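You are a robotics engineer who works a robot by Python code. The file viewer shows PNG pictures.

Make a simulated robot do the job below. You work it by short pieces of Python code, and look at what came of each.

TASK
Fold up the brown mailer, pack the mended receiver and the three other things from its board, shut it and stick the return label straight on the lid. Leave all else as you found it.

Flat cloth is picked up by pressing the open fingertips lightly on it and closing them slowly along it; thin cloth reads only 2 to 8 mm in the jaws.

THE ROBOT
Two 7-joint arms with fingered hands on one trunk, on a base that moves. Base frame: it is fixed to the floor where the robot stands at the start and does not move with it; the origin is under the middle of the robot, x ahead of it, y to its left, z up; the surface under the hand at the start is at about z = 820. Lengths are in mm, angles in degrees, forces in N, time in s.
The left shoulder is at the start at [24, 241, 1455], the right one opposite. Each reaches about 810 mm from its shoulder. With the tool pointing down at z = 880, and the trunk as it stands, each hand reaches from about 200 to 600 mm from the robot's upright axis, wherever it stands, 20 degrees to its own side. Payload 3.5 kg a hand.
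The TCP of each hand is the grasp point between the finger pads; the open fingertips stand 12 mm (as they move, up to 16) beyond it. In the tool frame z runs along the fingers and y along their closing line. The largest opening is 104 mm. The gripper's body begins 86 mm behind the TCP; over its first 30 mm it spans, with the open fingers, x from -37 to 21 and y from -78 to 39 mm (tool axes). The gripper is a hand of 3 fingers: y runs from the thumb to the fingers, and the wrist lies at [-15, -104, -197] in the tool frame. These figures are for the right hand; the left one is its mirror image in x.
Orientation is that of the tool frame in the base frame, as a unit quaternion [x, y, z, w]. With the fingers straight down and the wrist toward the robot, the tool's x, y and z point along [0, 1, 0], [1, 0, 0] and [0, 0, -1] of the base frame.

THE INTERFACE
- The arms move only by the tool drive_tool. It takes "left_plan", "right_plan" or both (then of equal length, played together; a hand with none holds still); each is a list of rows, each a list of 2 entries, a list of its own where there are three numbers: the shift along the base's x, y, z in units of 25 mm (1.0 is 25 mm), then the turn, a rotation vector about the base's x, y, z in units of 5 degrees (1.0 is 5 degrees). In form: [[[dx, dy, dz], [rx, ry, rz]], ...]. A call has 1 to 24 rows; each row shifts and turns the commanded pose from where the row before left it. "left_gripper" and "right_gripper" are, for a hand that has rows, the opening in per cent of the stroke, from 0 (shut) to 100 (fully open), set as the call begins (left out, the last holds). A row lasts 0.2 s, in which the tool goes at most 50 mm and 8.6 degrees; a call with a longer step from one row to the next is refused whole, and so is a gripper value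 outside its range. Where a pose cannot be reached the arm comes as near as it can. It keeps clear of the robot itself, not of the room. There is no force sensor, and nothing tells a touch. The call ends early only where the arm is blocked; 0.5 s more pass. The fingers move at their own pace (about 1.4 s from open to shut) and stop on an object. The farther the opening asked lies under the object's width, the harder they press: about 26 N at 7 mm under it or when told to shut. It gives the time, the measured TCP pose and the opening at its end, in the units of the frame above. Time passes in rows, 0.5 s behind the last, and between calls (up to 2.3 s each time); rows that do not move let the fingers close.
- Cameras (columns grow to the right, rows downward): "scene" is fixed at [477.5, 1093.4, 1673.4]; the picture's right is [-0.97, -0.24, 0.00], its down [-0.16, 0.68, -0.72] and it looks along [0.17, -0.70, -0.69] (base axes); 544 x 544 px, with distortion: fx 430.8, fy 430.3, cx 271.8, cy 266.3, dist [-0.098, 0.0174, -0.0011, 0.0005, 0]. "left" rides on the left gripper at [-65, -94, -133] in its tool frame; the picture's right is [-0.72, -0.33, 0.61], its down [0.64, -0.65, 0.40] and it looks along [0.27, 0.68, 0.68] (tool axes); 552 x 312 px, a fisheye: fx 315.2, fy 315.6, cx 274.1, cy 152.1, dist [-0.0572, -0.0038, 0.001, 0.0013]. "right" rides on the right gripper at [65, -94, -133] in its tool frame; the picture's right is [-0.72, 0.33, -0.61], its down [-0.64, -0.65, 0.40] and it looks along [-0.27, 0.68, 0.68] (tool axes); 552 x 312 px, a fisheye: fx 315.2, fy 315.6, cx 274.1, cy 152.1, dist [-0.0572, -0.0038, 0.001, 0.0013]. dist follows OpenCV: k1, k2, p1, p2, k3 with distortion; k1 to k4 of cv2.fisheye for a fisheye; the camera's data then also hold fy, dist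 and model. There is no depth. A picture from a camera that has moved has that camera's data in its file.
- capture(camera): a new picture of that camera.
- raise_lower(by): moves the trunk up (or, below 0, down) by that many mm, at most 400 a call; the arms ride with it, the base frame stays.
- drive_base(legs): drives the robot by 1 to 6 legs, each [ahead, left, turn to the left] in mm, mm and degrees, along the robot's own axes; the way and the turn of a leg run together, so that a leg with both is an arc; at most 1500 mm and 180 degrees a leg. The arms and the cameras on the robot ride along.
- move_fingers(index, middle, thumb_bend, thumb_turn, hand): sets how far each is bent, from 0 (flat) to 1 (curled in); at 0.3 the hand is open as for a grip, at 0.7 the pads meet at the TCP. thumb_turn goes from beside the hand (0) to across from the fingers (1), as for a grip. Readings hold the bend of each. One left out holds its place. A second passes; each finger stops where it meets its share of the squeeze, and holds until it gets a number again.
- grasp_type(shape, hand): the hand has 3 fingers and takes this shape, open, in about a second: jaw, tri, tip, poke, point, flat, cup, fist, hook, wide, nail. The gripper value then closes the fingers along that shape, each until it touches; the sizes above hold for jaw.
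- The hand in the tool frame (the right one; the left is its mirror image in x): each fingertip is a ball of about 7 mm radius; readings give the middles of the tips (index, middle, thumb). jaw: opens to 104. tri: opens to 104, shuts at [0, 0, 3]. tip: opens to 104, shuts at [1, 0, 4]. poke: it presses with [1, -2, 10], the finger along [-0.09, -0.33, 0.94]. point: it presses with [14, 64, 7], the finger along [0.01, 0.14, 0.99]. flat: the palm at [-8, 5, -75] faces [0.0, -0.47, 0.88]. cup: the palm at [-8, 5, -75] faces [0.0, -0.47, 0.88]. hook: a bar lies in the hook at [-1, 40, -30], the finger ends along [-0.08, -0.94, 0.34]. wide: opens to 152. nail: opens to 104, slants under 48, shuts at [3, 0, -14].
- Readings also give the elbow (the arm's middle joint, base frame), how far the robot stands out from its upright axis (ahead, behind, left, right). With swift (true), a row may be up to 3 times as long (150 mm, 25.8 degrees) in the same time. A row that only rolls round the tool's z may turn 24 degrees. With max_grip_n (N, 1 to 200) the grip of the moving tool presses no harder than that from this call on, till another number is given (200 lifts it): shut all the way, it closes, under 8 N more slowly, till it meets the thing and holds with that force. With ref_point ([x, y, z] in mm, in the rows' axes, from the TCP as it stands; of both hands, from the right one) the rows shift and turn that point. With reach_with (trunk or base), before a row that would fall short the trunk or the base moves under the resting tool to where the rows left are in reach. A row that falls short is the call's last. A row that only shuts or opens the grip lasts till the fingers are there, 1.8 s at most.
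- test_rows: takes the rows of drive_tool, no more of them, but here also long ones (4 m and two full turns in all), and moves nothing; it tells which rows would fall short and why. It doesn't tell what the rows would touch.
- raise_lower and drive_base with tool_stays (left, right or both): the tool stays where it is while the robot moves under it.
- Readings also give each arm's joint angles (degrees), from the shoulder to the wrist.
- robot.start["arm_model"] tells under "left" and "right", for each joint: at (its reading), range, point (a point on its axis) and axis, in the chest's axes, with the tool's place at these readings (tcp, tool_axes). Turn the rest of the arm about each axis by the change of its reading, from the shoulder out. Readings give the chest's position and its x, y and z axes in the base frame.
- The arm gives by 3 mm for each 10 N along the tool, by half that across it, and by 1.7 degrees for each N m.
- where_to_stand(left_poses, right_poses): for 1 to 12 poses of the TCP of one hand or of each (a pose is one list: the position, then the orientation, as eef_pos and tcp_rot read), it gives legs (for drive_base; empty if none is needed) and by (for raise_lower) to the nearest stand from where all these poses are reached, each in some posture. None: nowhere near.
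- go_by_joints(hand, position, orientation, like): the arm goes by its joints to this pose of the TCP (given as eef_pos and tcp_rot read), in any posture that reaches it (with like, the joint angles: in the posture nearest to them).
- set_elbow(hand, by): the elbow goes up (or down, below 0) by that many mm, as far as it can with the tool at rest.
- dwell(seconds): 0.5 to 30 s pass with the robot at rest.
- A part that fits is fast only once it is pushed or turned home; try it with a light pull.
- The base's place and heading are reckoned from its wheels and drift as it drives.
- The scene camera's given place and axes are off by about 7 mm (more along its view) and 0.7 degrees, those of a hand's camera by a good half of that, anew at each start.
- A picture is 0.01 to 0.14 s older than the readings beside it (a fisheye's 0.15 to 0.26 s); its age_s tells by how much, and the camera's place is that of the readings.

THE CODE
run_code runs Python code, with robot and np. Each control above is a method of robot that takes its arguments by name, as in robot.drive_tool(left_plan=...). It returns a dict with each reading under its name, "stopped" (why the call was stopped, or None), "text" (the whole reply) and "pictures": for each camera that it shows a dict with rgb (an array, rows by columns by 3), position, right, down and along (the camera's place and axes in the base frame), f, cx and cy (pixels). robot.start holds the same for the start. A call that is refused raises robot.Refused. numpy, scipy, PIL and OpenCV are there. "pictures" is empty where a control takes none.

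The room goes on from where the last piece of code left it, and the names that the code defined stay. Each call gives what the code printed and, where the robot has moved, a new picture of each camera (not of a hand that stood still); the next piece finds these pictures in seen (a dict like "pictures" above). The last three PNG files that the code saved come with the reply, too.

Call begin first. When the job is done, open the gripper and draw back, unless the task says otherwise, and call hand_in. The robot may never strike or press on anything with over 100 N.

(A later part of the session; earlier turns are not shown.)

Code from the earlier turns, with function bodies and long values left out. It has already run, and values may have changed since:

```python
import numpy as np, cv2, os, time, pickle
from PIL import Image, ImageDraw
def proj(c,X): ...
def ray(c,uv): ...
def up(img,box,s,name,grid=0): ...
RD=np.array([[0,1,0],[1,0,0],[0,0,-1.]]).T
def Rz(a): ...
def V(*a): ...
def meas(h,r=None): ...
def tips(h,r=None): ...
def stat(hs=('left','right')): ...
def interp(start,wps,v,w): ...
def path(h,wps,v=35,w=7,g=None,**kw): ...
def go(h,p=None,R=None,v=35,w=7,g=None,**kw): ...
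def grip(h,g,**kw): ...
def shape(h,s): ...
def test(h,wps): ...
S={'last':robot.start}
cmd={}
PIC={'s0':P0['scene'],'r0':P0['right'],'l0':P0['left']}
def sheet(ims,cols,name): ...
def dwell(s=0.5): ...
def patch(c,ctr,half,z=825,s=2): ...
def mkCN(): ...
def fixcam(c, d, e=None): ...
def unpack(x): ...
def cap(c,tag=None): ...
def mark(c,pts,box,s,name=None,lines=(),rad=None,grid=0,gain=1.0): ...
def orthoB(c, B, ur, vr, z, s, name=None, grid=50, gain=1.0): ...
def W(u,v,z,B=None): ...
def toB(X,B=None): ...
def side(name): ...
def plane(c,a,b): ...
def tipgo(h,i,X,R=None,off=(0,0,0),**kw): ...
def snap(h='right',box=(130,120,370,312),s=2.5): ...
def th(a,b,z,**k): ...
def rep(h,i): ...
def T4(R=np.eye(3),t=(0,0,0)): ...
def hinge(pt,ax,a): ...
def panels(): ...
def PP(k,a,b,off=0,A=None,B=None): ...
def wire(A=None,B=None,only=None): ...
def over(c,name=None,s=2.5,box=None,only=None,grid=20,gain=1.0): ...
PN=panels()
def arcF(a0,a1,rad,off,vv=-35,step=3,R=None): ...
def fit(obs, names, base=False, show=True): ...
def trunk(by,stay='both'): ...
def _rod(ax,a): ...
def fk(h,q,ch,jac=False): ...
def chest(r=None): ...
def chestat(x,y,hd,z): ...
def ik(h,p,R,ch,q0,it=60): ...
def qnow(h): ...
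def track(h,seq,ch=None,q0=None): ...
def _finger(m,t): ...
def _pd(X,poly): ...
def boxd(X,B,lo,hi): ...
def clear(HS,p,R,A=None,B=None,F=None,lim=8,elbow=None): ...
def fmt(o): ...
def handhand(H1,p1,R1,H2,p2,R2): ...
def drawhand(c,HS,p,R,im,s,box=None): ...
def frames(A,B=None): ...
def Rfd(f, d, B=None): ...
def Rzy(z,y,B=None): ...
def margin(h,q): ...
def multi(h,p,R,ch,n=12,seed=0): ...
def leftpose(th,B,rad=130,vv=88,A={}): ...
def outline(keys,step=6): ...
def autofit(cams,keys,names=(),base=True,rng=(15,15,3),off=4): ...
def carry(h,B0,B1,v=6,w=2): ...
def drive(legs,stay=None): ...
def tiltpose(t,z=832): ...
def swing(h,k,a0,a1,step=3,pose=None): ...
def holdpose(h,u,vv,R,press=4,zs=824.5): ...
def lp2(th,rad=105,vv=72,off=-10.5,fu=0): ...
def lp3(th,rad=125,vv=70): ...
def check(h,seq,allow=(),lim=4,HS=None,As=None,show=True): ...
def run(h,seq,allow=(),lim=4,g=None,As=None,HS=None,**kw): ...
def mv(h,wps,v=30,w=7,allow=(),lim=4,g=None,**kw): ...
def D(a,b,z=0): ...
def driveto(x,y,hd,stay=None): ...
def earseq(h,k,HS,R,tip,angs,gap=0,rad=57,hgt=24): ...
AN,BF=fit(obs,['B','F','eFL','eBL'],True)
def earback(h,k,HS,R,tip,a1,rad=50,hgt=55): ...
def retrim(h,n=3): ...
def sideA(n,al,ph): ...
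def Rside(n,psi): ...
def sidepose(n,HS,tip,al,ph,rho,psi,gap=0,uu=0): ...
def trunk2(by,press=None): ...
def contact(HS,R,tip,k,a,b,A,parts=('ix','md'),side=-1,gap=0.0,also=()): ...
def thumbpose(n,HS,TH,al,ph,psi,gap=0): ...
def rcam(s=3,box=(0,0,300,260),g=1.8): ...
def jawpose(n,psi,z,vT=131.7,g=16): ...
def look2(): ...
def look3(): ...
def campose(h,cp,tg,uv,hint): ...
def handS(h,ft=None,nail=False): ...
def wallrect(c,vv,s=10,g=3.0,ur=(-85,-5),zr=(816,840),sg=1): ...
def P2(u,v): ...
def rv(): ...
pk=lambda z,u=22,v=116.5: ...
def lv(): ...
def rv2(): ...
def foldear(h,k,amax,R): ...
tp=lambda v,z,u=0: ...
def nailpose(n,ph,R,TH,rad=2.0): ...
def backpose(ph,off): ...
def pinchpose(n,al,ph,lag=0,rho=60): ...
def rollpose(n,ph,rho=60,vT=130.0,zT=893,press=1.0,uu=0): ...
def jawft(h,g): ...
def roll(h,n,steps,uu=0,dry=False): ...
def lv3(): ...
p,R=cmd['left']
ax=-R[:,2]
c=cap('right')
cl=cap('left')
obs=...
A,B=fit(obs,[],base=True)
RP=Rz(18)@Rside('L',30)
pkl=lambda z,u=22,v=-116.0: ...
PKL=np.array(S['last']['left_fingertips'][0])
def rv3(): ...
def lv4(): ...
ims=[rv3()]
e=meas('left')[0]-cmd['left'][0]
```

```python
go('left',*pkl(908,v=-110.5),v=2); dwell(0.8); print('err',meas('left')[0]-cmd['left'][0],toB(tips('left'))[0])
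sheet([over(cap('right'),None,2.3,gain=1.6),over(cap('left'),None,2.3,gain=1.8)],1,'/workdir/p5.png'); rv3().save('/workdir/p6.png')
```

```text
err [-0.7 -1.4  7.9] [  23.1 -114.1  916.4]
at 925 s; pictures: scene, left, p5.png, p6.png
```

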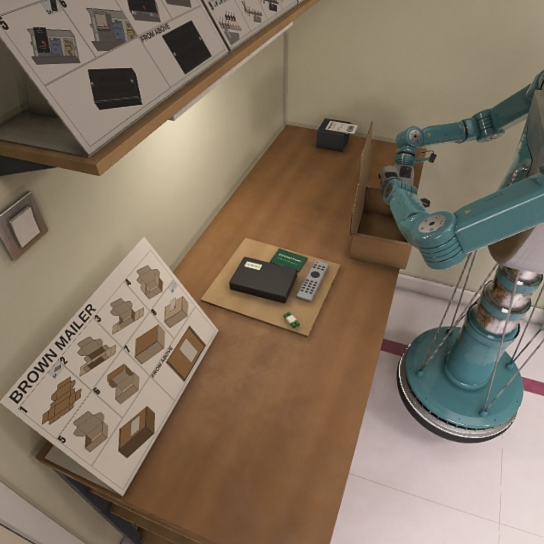

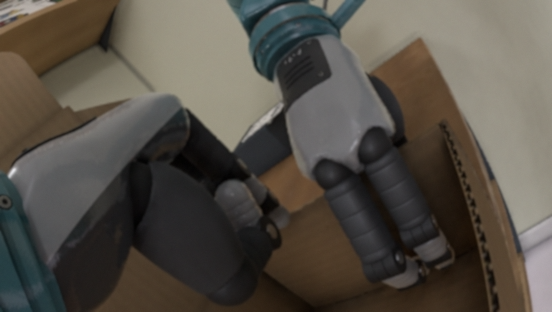

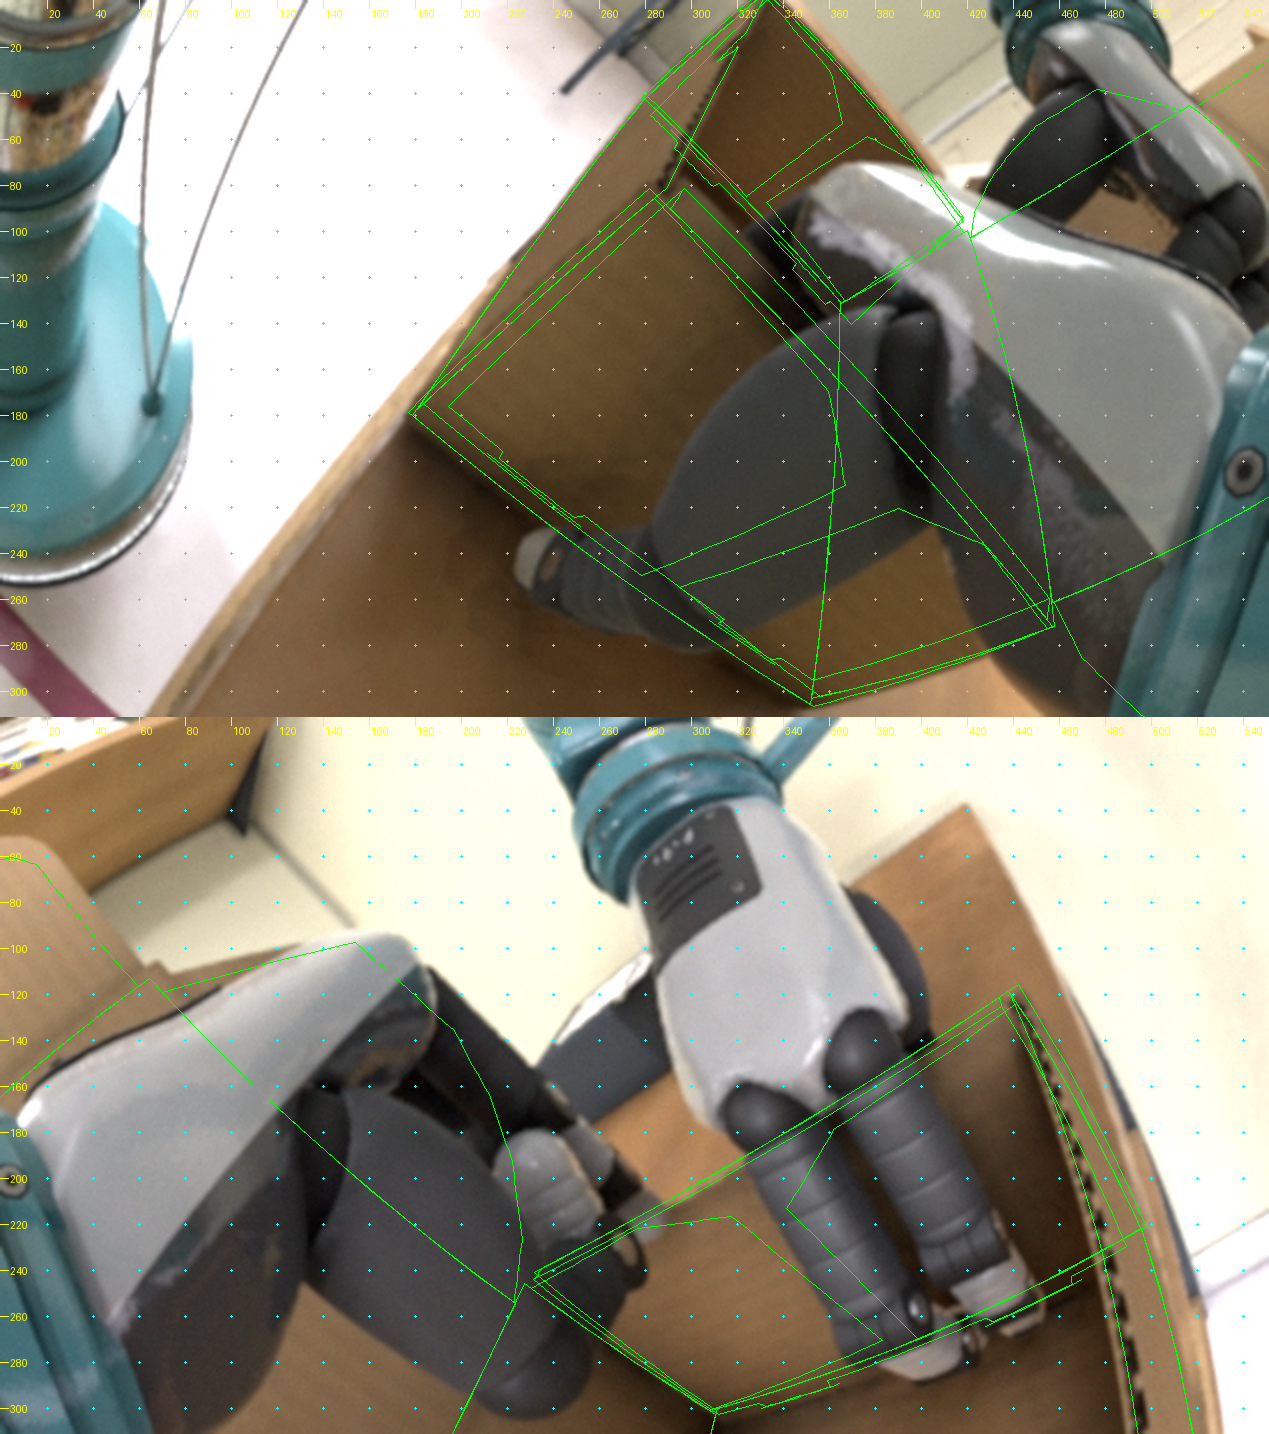

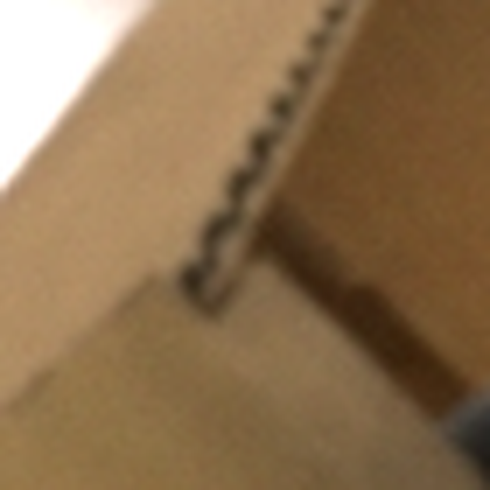

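```python
import inspect
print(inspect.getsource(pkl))
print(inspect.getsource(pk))
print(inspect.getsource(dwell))
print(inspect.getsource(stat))
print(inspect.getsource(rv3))
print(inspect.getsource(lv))
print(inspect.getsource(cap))
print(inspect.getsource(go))
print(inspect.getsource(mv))
stat()
```

```text
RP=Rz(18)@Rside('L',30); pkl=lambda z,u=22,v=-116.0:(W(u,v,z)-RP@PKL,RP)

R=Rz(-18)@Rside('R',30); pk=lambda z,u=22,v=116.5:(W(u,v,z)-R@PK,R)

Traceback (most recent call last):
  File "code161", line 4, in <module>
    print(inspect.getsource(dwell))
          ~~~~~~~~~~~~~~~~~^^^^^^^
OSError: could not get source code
at 925 s; pictures: none, as the robot has not moved
```

```python
stat()
for i in range(2):
    dwell(30); stat('left'); print(toB(tips('left')))
cs=cap('scene'); cl=cap('left'); cr=cap('right')
up(cs,(200,170,400,370),4,'/workdir/a.png')
up(cl,None,2,'/workdir/b.png'); up(cr,None,2,'/workdir/c.png')
```

```text
left p [412.1 -61.8 917.8] err [-0.7 -1.4  7.9] a 1.2 w 0.1 poke q [59, 24, -90, 92, 36, -10, 21] elb [306, 387, 1110]
right p [348.9 -73.2 846.1] err [-2.1  0.1 -1.9] a 0.6 w 26.7 jaw q [29, 34, -43, 94, -99, 68, 115] elb [104, -328, 1050]
left p [412.2 -62.1 917.9] err [-0.6 -1.7  8. ] a 1.2 w 0.1 poke q [59, 24, -90, 92, 36, -10, 21] elb [306, 387, 1110]
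[[  22.8 -113.8  916.2]
 [  23.2  -79.8  957.1]
 [  10.3  -88.6  951.5]]
left p [412.2 -62.1 917.9] err [-0.6 -1.7  8. ] a 1.2 w 0.1 poke q [59, 24, -90, 92, 36, -10, 21] elb [306, 387, 1110]
[[  22.8 -113.8  916.2]
 [  23.1  -79.8  957.1]
 [  10.2  -88.6  951.4]]
at 985 s; pictures: scene, a.png, b.png, c.png
```

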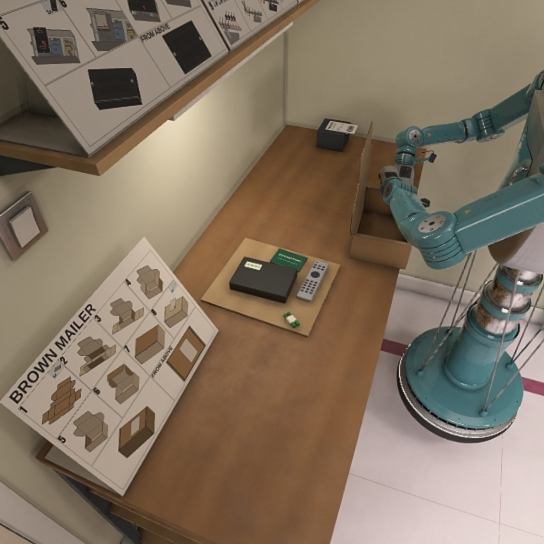

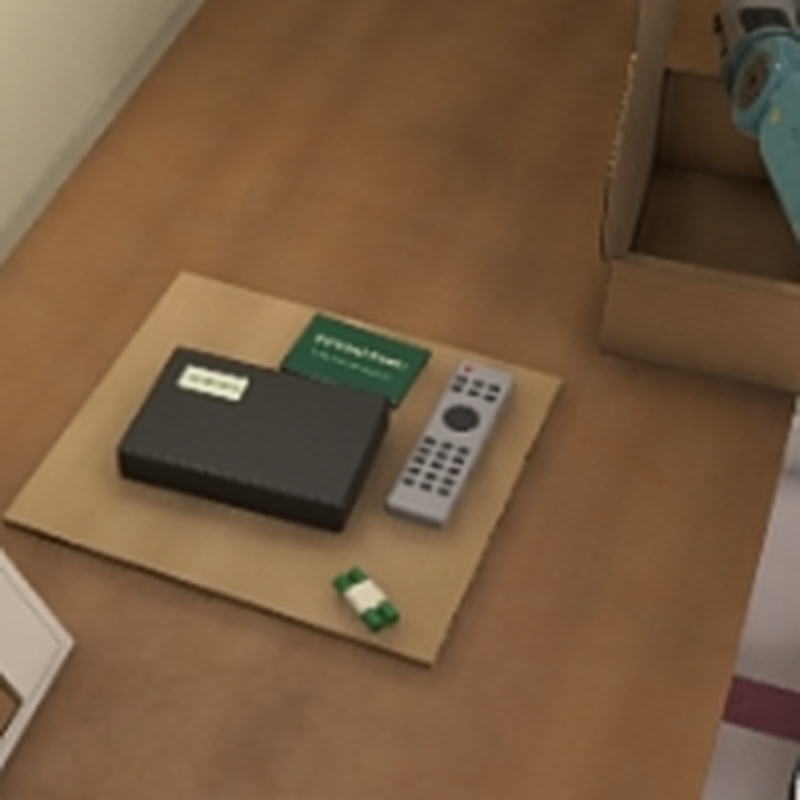

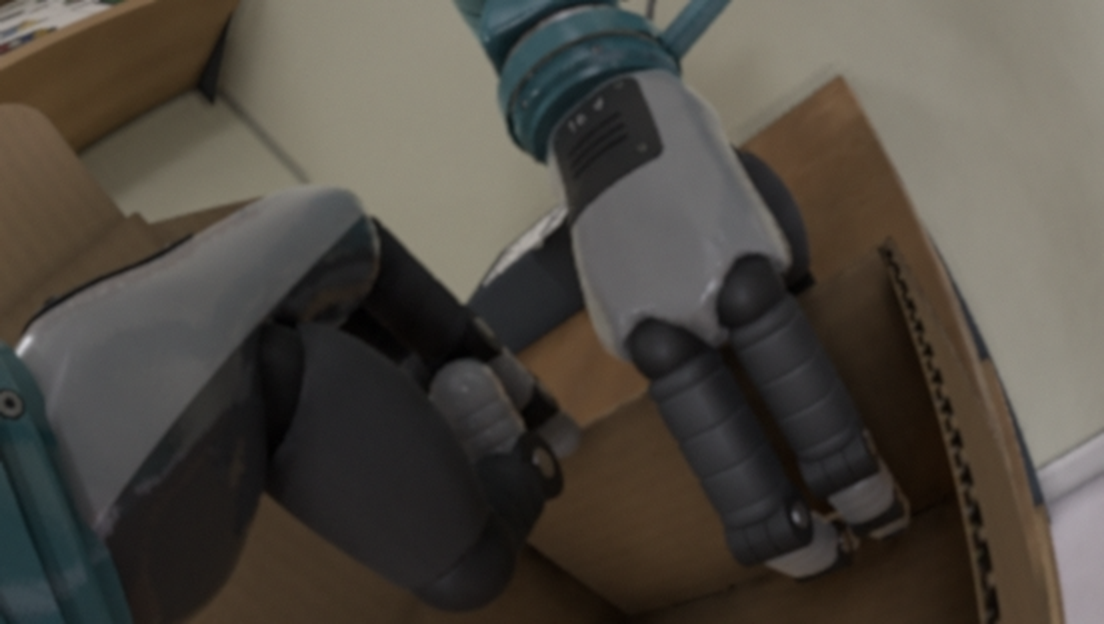

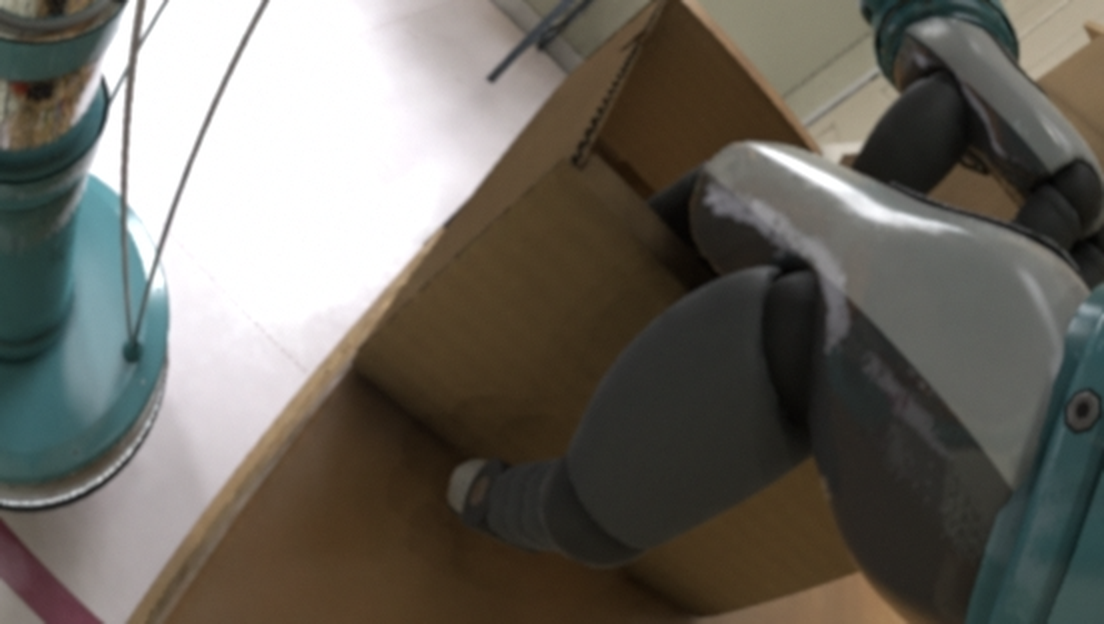

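```python
RP=Rz(18)@Rside('L',30)
go('left',*pkl(917,v=-112.5),v=3); stat('left')
go('left',*pkl(932,v=-112.5),v=5); stat('left')
grip('right',45)
ims=[]
for t in (1,20,30):
    dwell(t); c=cap('left'); ims.append(up(c,(230,150,500,312),3,None) or None) if False else ims.append(Image.fromarray(np.asarray(c['rgb'])).crop((230,130,500,312)).resize((810,546),Image.LANCZOS).point(lambda x:min(255,x*2)))
sheet(ims,2,'/workdir/a.png')
```

```text
left p [413.9 -62.1 919.2] err [1.3 0.3 0.3] a 0.2 w 0.1 poke q [60, 24, -90, 92, 37, -11, 22] elb [308, 383, 1109]
left p [411.  -62.5 932.9] err [-1.6 -0.1 -1. ] a 0.2 w 0.1 poke q [61, 24, -90, 95, 37, -13, 22] elb [309, 386, 1118]
at 1039 s; pictures: scene, right, left, a.png
```

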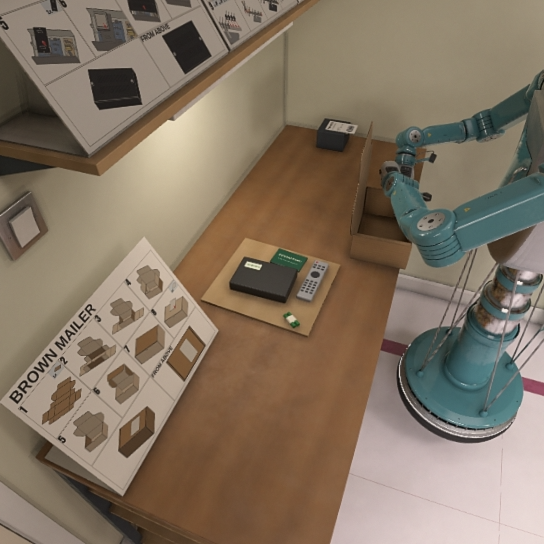

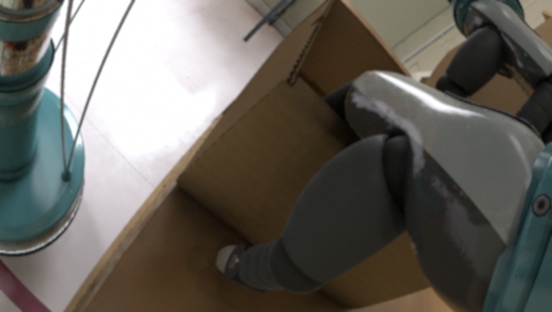

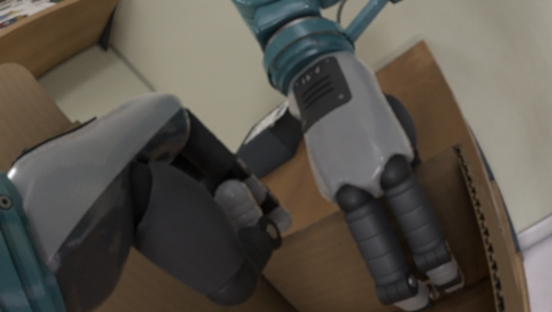

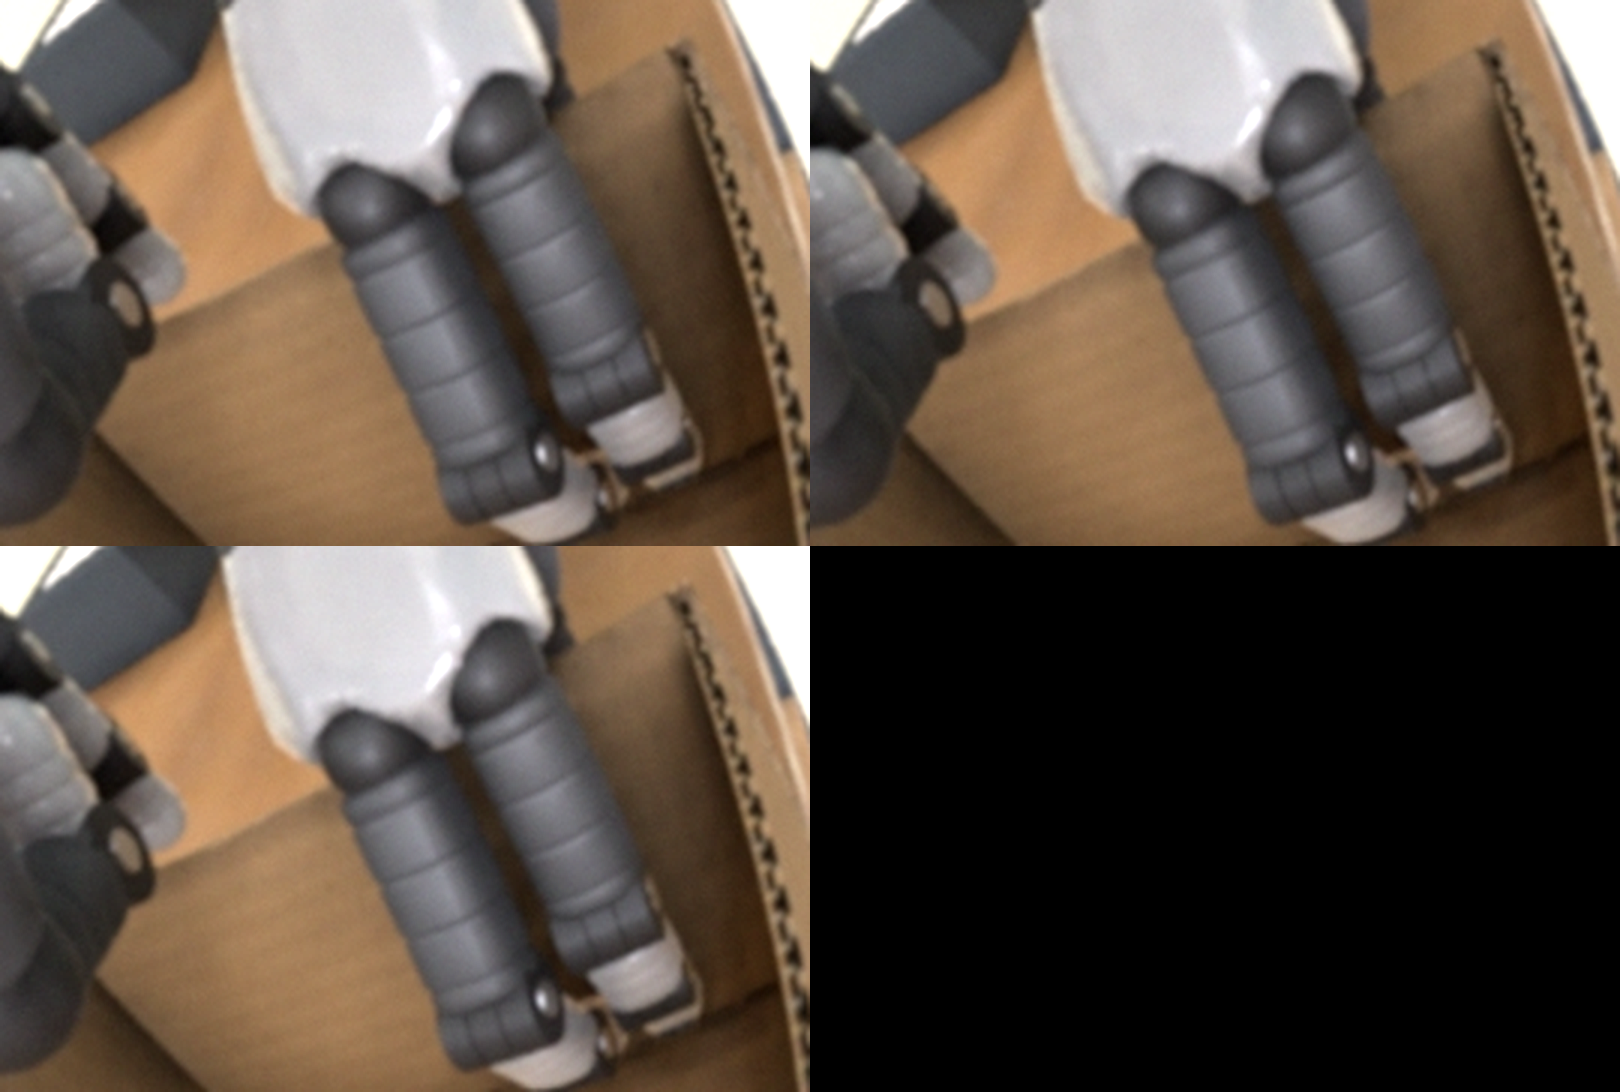

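```python
p,R=cmd['left']
mv('left',[(p+V(0,0,50),R),(p+V(0,0,60)+D(-40,110),R)],v=25,allow=('sR','iR','oR'))
p,R=cmd['right']
print(check('right',interp(cmd['right'],[(p+V(0,0,110),R)],15,7),allow=('sR','iR','oR','F','eFR')))
mv('right',[(p+V(0,0,110),R)],v=15,allow=('sR','iR','oR','F','eFR'))
stat()
cs=cap('scene'); cl=cap('left'); cr=cap('right')
over(cl,'/workdir/a.png',2.5,gain=1.6); over(cr,'/workdir/b.png',2.5,gain=1.6)
```

```text
left ik 0 margin 23 hands (30, 'ix3', 'palm') | 
right ik 0 margin 36 hands (64, 'md1', 'ix3') | 
True
right ik 0 margin 36 hands (64, 'md1', 'ix3') | 
left p [381.5  49.7 993.9] err [ 2.2 -0.1  0. ] a 0.2 w 0.1 poke q [67, 49, -92, 120, 41, -14, 24] elb [281, 499, 1172]
right p [348.9 -72.7 955.6] err [-2.1  0.6 -2.4] a 0.5 w 46.0 jaw q [36, 38, -39, 109, -96, 77, 131] elb [126, -348, 1076]
at 1043 s; pictures: scene, right, left, a.png, b.png
```

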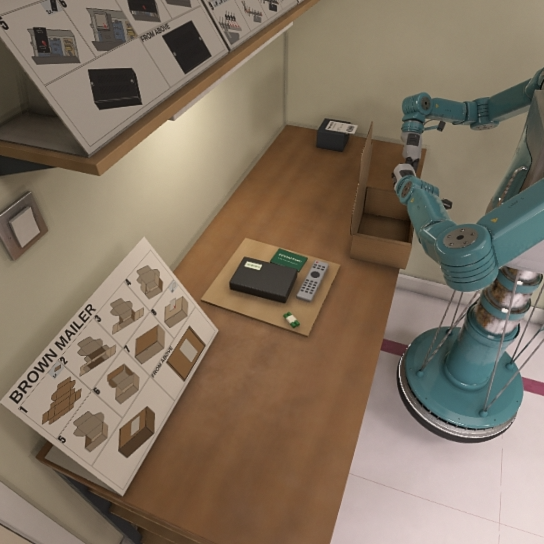

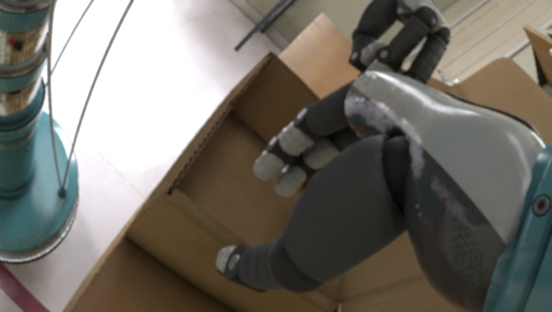

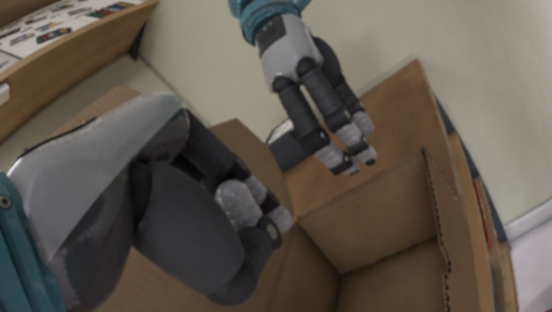

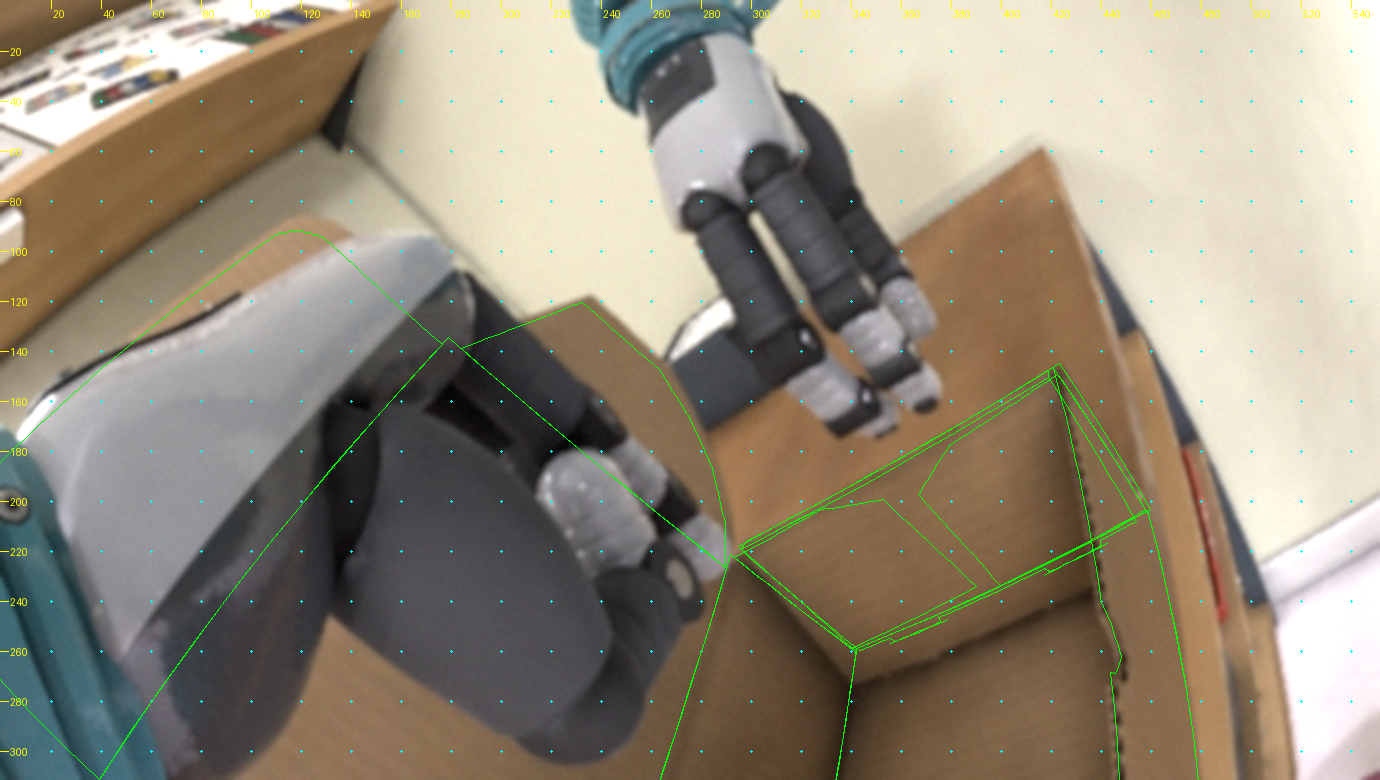

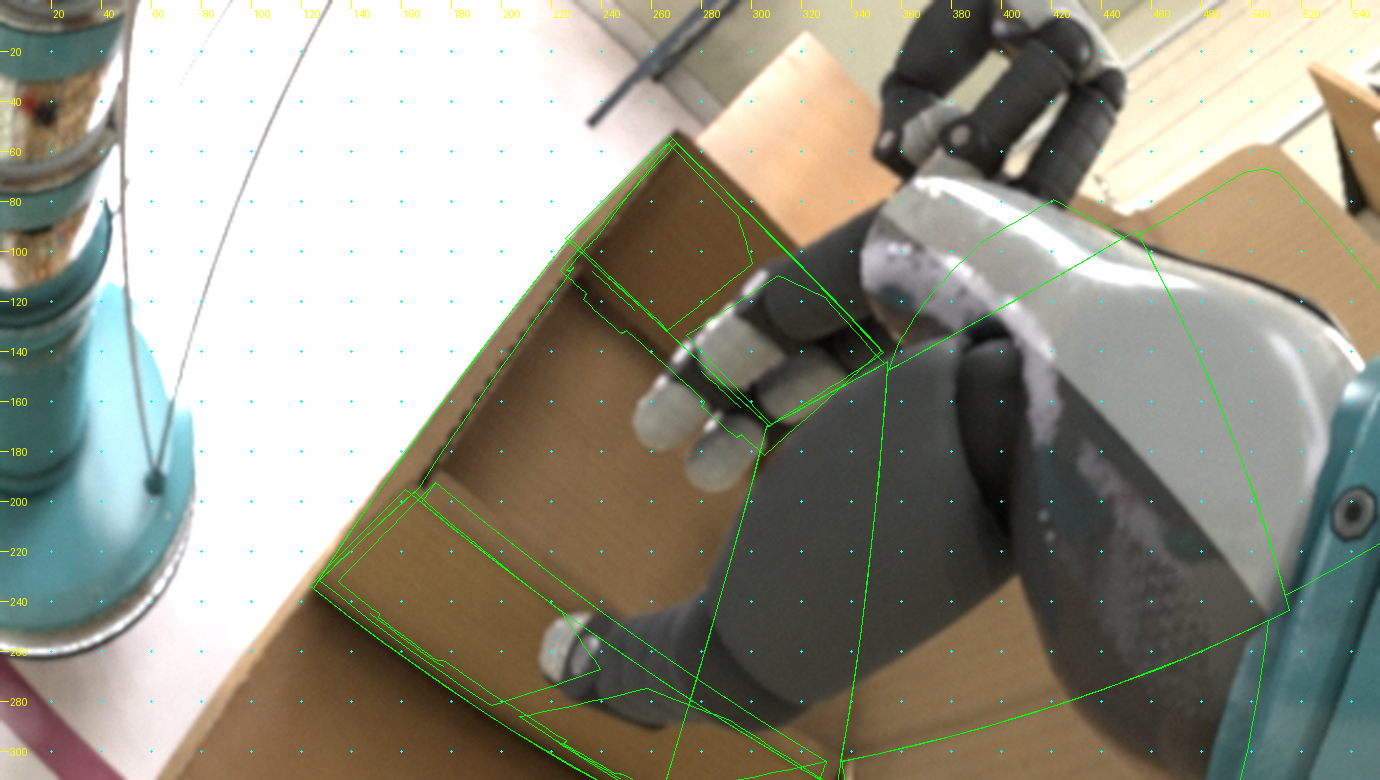

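```python
over(c,'/workdir/a.png',4,box=(280,130,520,312),only=['iR','base','sR','oR'],gain=2.2)
over(cl,'/workdir/b.png',6,box=(280,130,480,312),only=['base'],gain=2.2)
A,B=fit([(cl,(338,272),'iR',(74,-304),(-74,-304)),(cl,(435,236),'iR',(74,-304),(-74,-304))],['iR'])
print(PN['iR'][3],PN['sR'][3])
```

```text
{'iR': 89.1} [395.2  48.2  -3.4] res [2.5 2.1]
[(-76, -217.6), (-74, -302.6), (-56, -302.6), (-55, -305.8), (-29, -305.8), (-28, -302.6), (28, -302.6), (29, -305.8), (55, -305.8), (56, -302.6), (74, -302.6), (76, -217.6)] [(-76, -211), (-76, -217.6), (76, -217.6), (76, -211)]
at 1043 s; pictures: a.png, b.png
```

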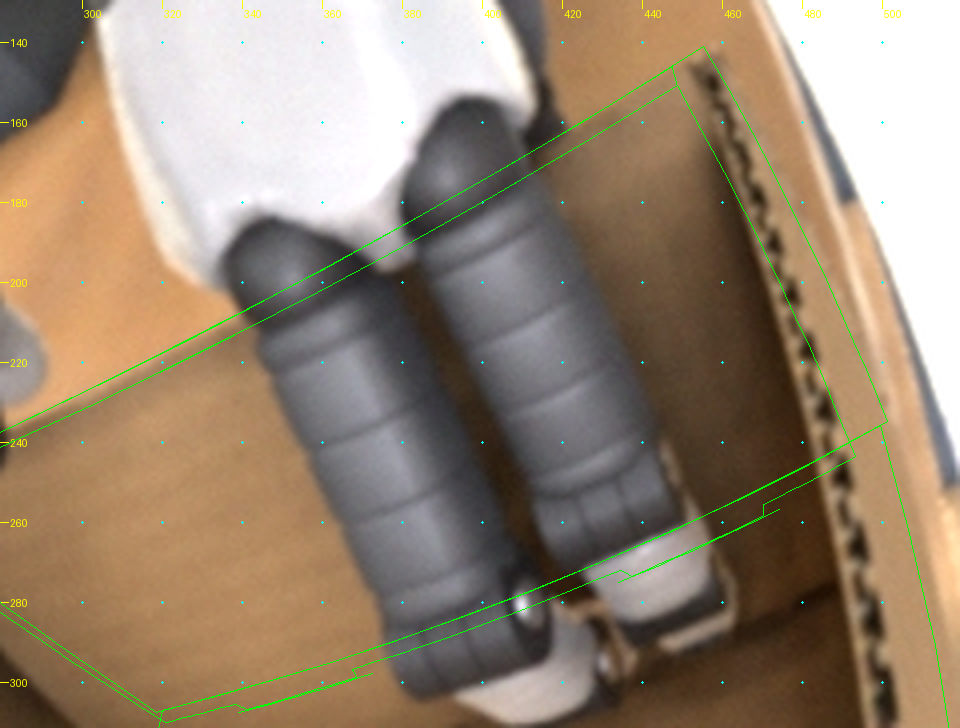

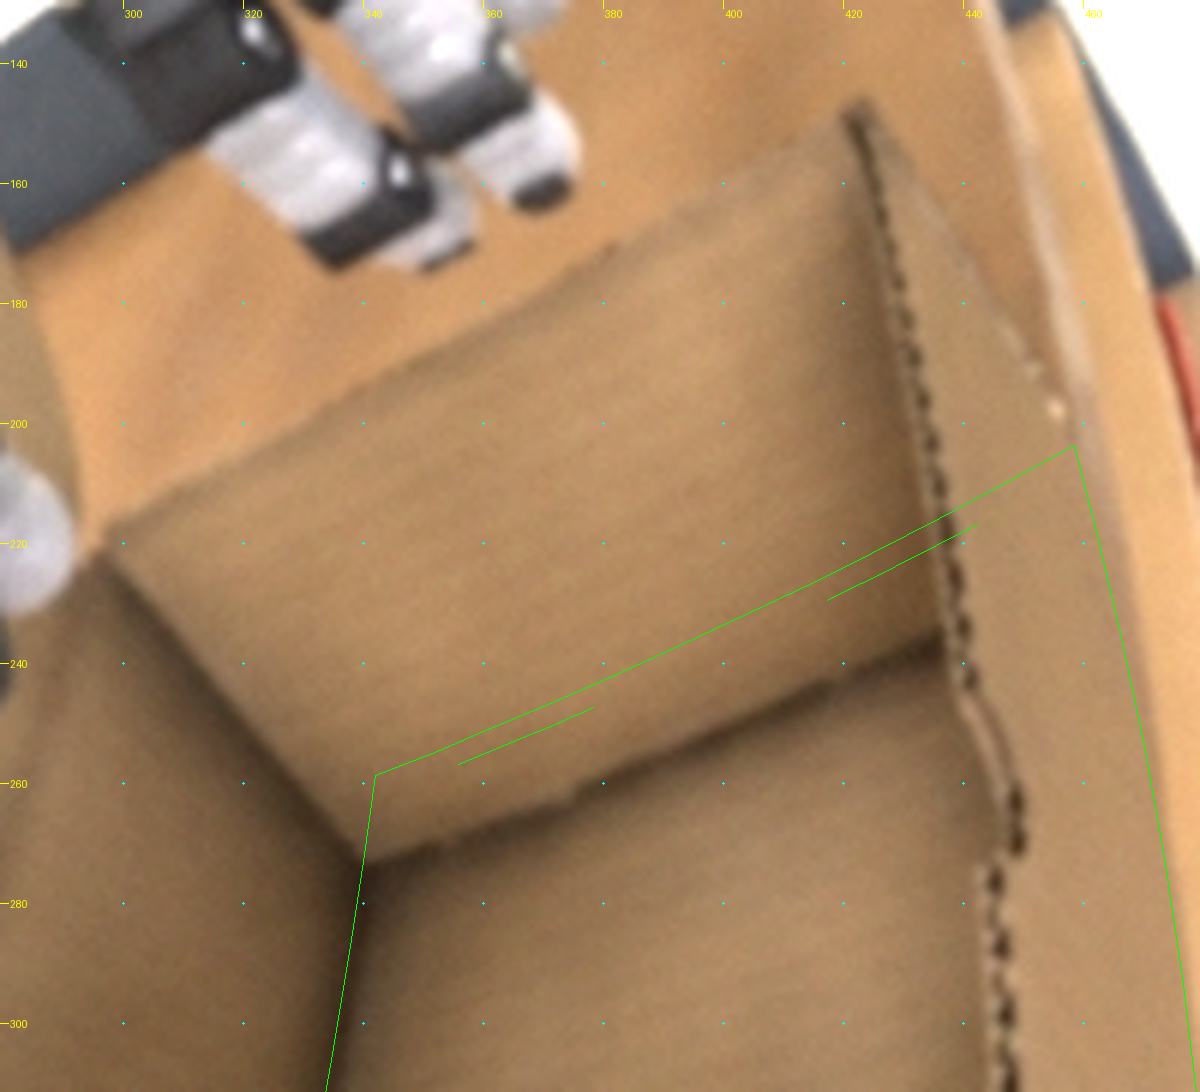

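```python
AN['iR']=89
p,R=cmd['right']
mv('right',[(W(-50,-200,1020),R)],v=30)
shape('right','nail'); r=grip('right',44,max_grip_n=200)
print(np.array(r['right_fingertips'])); print({k:v for k,v in r.items() if 'bend' in k or 'finger' in k})
cl=cap('left'); 
print(proj(cl,tips('right')))
up(cl,None,2,'/workdir/a.png')
print(Rside('R',0).round(2), Rside('L',0).round(2))
```

```text
right ik 0 margin 31 hands (83, 'md1', 'ix2') | 
[[  0.7  30.5 -14.2]
 [ -9.2  -4.3 -48.3]
 [  0.1 -30.4 -14.4]]
{'left_bend': [0.71, 0.93, 1.0, 1.0], 'left_fingertips': [[-2.2, 0.7, 2.8], [8.6, -3.7, -48.0], [-6.4, -2.8, -40.9]], 'right_bend': [0.6, 0.93, 0.39, 1.0], 'right_fingertips': [[0.7, 30.5, -14.2], [-9.2, -4.3, -48.3], [0.1, -30.4, -14.4]]}
[[315.2  41.1]
 [294.   19.3]
 [325.9  35.2]]
[[-1.   0.1  0. ]
 [ 0.1  1.   0. ]
 [ 0.   0.  -1. ]] [[ 1.  -0.1  0. ]
 [-0.1 -1.   0. ]
 [ 0.   0.  -1. ]]
at 1047 s; pictures: scene, right, a.png
```

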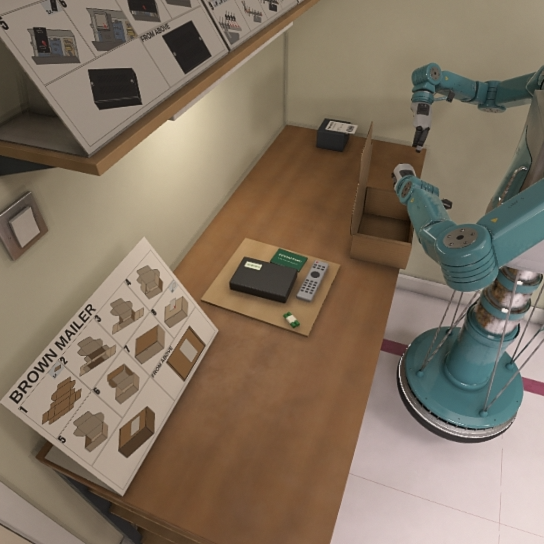

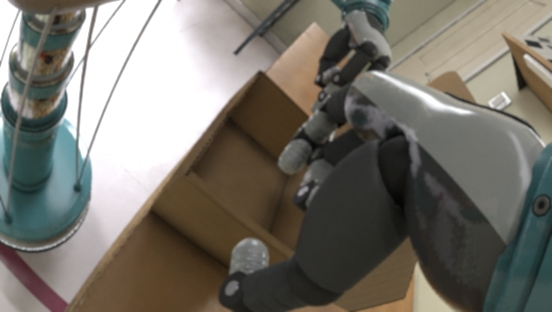

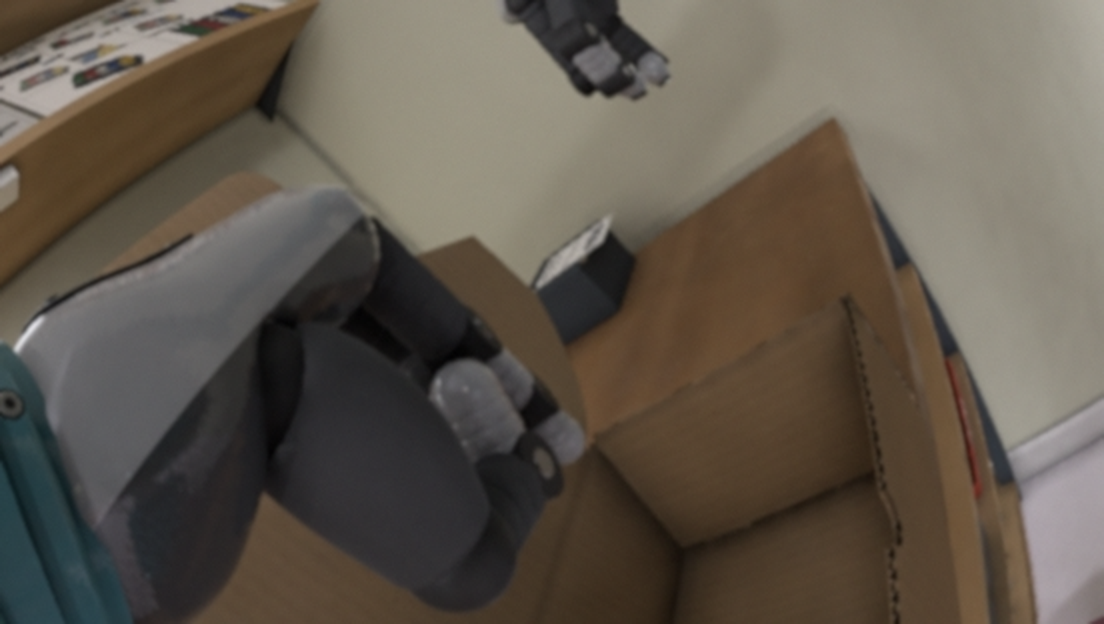

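```python
cr=cap('right')
tg=cr['position']+ray(cr,(215,70))[0]*190
print(toB(tg),toB(cr['position']))
Rn=Rz(-10)@RD
pl=tg+V(0,0,-14)
print(test('left',[(pl,Rn)]))
print(check('left',interp(cmd['left'],[(pl+V(0,60,10),Rn),(pl,Rn)],30,7)))
```

```text
[-118.5 -148.3 1034. ] [-111.2 -307.  1138.2]
left hand would fall short: row 1 (row 1: the arm would meet the robot's body; short by 57.0 mm and 22.0 degrees; another posture of the arm reaches the last pose; with reach_with the robot looks for a place from which the rows are in reach)
left fingertips at the last pose, as now bent (base frame): [[269.0, -95.0, 1016.0], [266.0, -83.0, 1066.0], [265.0, -98.0, 1060.0]]
left ik 0 margin 2 hands (5, 'ix1', 'ix1') | 
False
at 1047 s; pictures: scene
```

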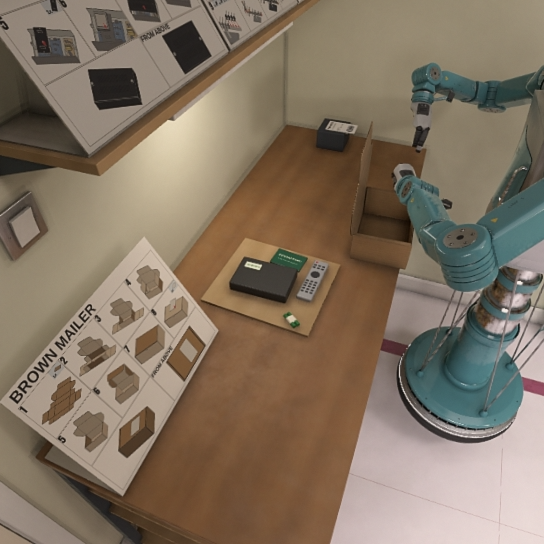

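```python
a=Image.fromarray(np.asarray(cr['rgb'])).crop((200,90,360,312)).resize((800,1110),Image.LANCZOS)
b=Image.fromarray(np.asarray(cl['rgb'])).crop((240,0,350,70)).resize((880,560),Image.LANCZOS)
sheet([a,b],2,'/workdir/a.png')
print(proj(cr,tips('right')))
import os; print(os.listdir('/workdir'))
print(list(PIC.keys()))
```

```text
[[290.1 162. ]
 [333.9 200.7]
 [252.5 253.3]]
['k1.png', 'k6.png', 'o3.png', 'i1.png', 'a1.png', 'p1.png', 'k8.png', 'n3.png', 'p3.png', 'h3.png', 'a5.png', 'k3.png', 'n4.png', 'k4.png', 'e2.png', 'f3.png', 'lib9.py', 'g3.png', 'a3.png', 'm2.png', 'a2.png', 'lib3.py', 'n7.png', 'n9.png', 'n5.png', 'j1.png', 'lib12.py', 'p5.png', 'a.png', 'p2.png', 'j4.png', 'lib4.py', 'h1.png', 'o7.png', 'j7.png', 'lib8.py', 'o5.png', 'c2.png', 'c.png', 'a7.png', 'f2.png', 'lib11.py', 'a6.png', 'o4.png', 'j5.png', 'n1.png', 'lib10.py', 'h2.png', 'm4.png', 'lib6.py', 'm1.png', 'o1.png', 'n8.png', 'j2.png', 'b2.png', 'n2.png', 'p4.png', 'i2.png', 'a4.png', 'p6.png', 'a8.png', 'lib2.py', 'c1.png', 'lib5.py', 'k7.png', 'o2.png', 'lib7.py', 'pics', 'g2.png', 'm3.png', 'k5.png', 'f1.png', 'e3.png', 'runs', 'd1.png', 'lib1.py', 'g1.png', 'n6.png', 'j3.png', 'j6.png', 'b1.png', 'k2.png', 'o6.png', 'b.png', 'e1.png']
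['s0', 'r0', 'l0', 'sh1', 'sh2', 'bl0', 'bl2', 'br0', 'br2', 'cr0', 'cr1', 'cr2', 'cr3', 'cr4', 'cl0', 'cl1', 'cl2', 'cl4', 'cl5', 'cr5', 'h0', 'hs_jaw100', 'hs_jaw0', 'hs_nail40', 'hs_nail10', 'hs_point', 'hs_flat', 'r_a', 'l_a', 's_a', 'r_b', 'l_c', 'r_c', 'tabR', 'low0', 'low_14', 'low_9', 'low_0', 'low_o', 'slotR']
at 1047 s; pictures: a.png
```

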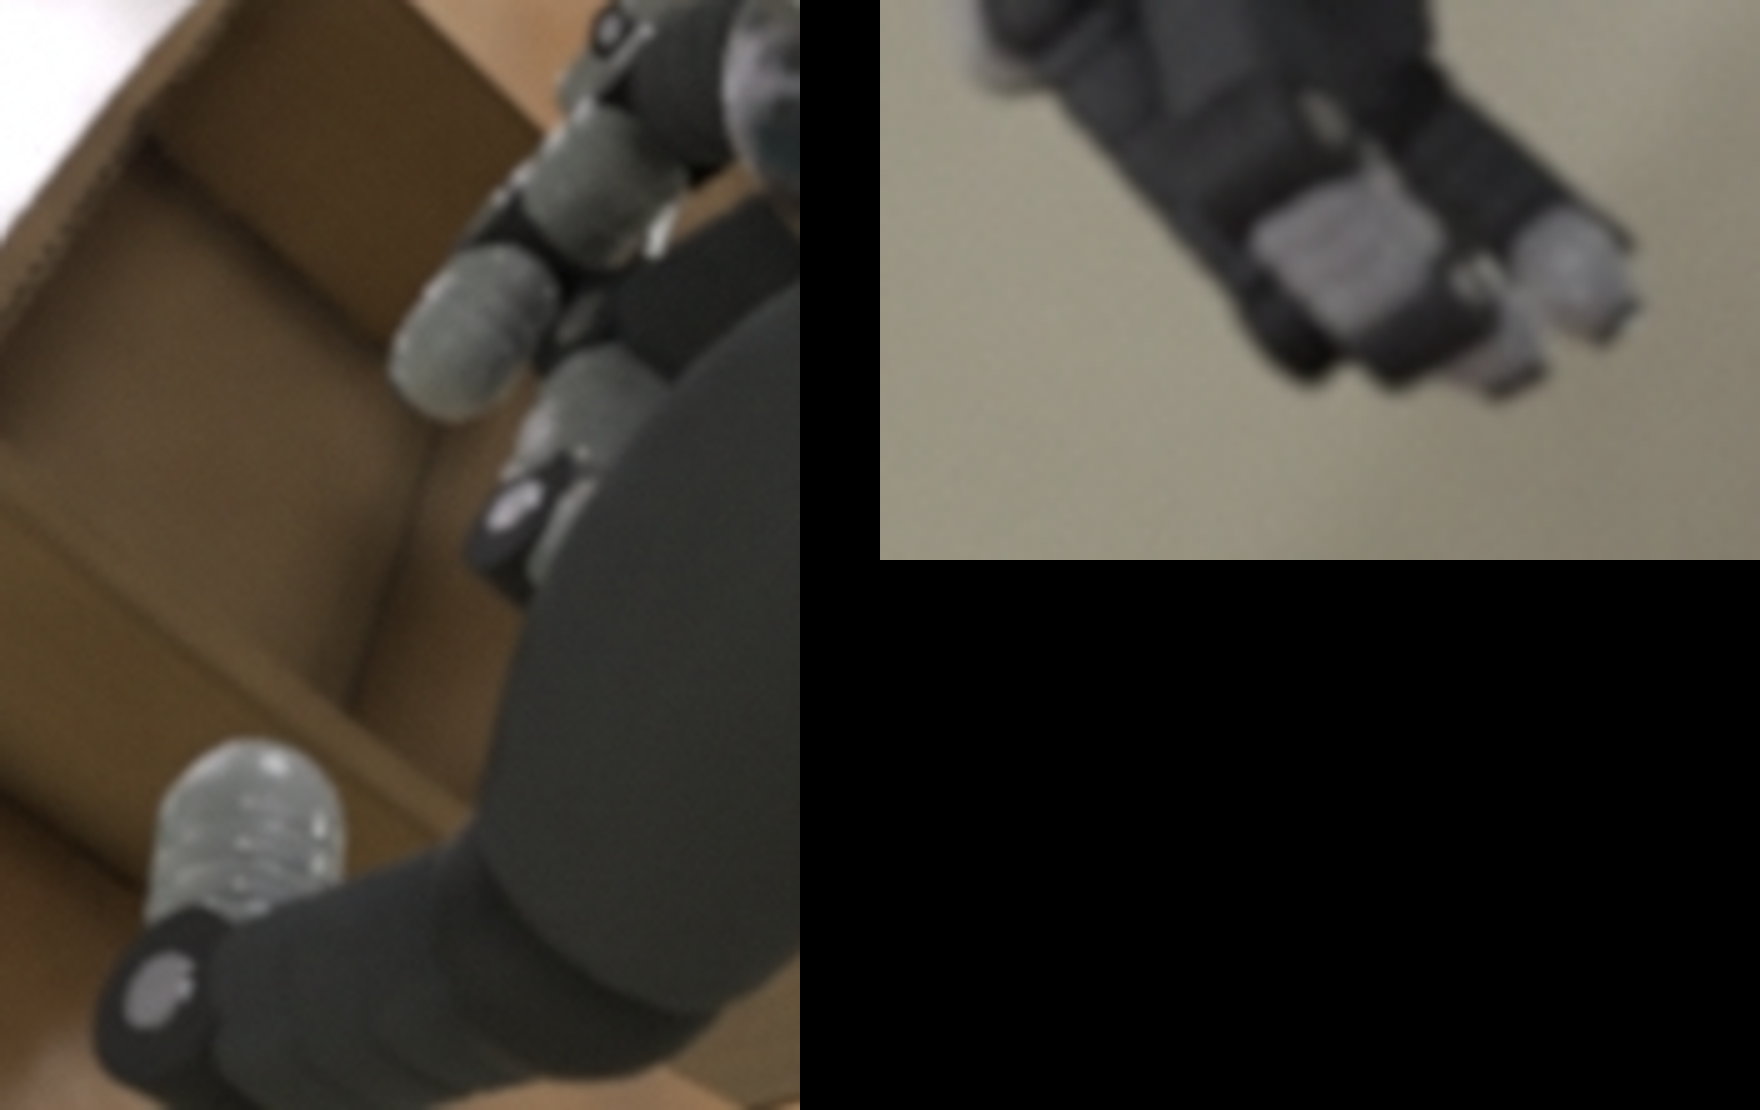

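```python
c1=PIC['hs_nail40'];c2=PIC['hs_nail10']
sheet([Image.fromarray(np.asarray(PIC[k]['rgb'])).resize((828,468),Image.LANCZOS) for k in ('hs_nail40','hs_nail10','hs_jaw0','hs_point')],2,'/workdir/a.png')
print(os.listdir('/workdir/runs')[:10])
sheet([Image.fromarray(np.asarray(PIC[k]['rgb'])).resize((828,468),Image.LANCZOS) for k in ('tabR','low0','low_14','low_9','low_0','low_o','slotR')],2,'/workdir/b.png')
```

```text
['start0']
Traceback (most recent call last):
  File "code173", line 4, in <module>
    sheet([Image.fromarray(np.asarray(PIC[k]['rgb'])).resize((828,468),Image.LANCZOS) for k in ('tabR','low0','low_14','low_9','low_0','low_o','slotR')],2,'/workdir/b.png')
           ~~~~~~~~~~~~~~~^^^^^^^^^^^^^^^^^^^^^^^^^^^
TypeError: Cannot handle this data type: (1, 1, 3), <f8
at 1047 s; pictures: a.png
```

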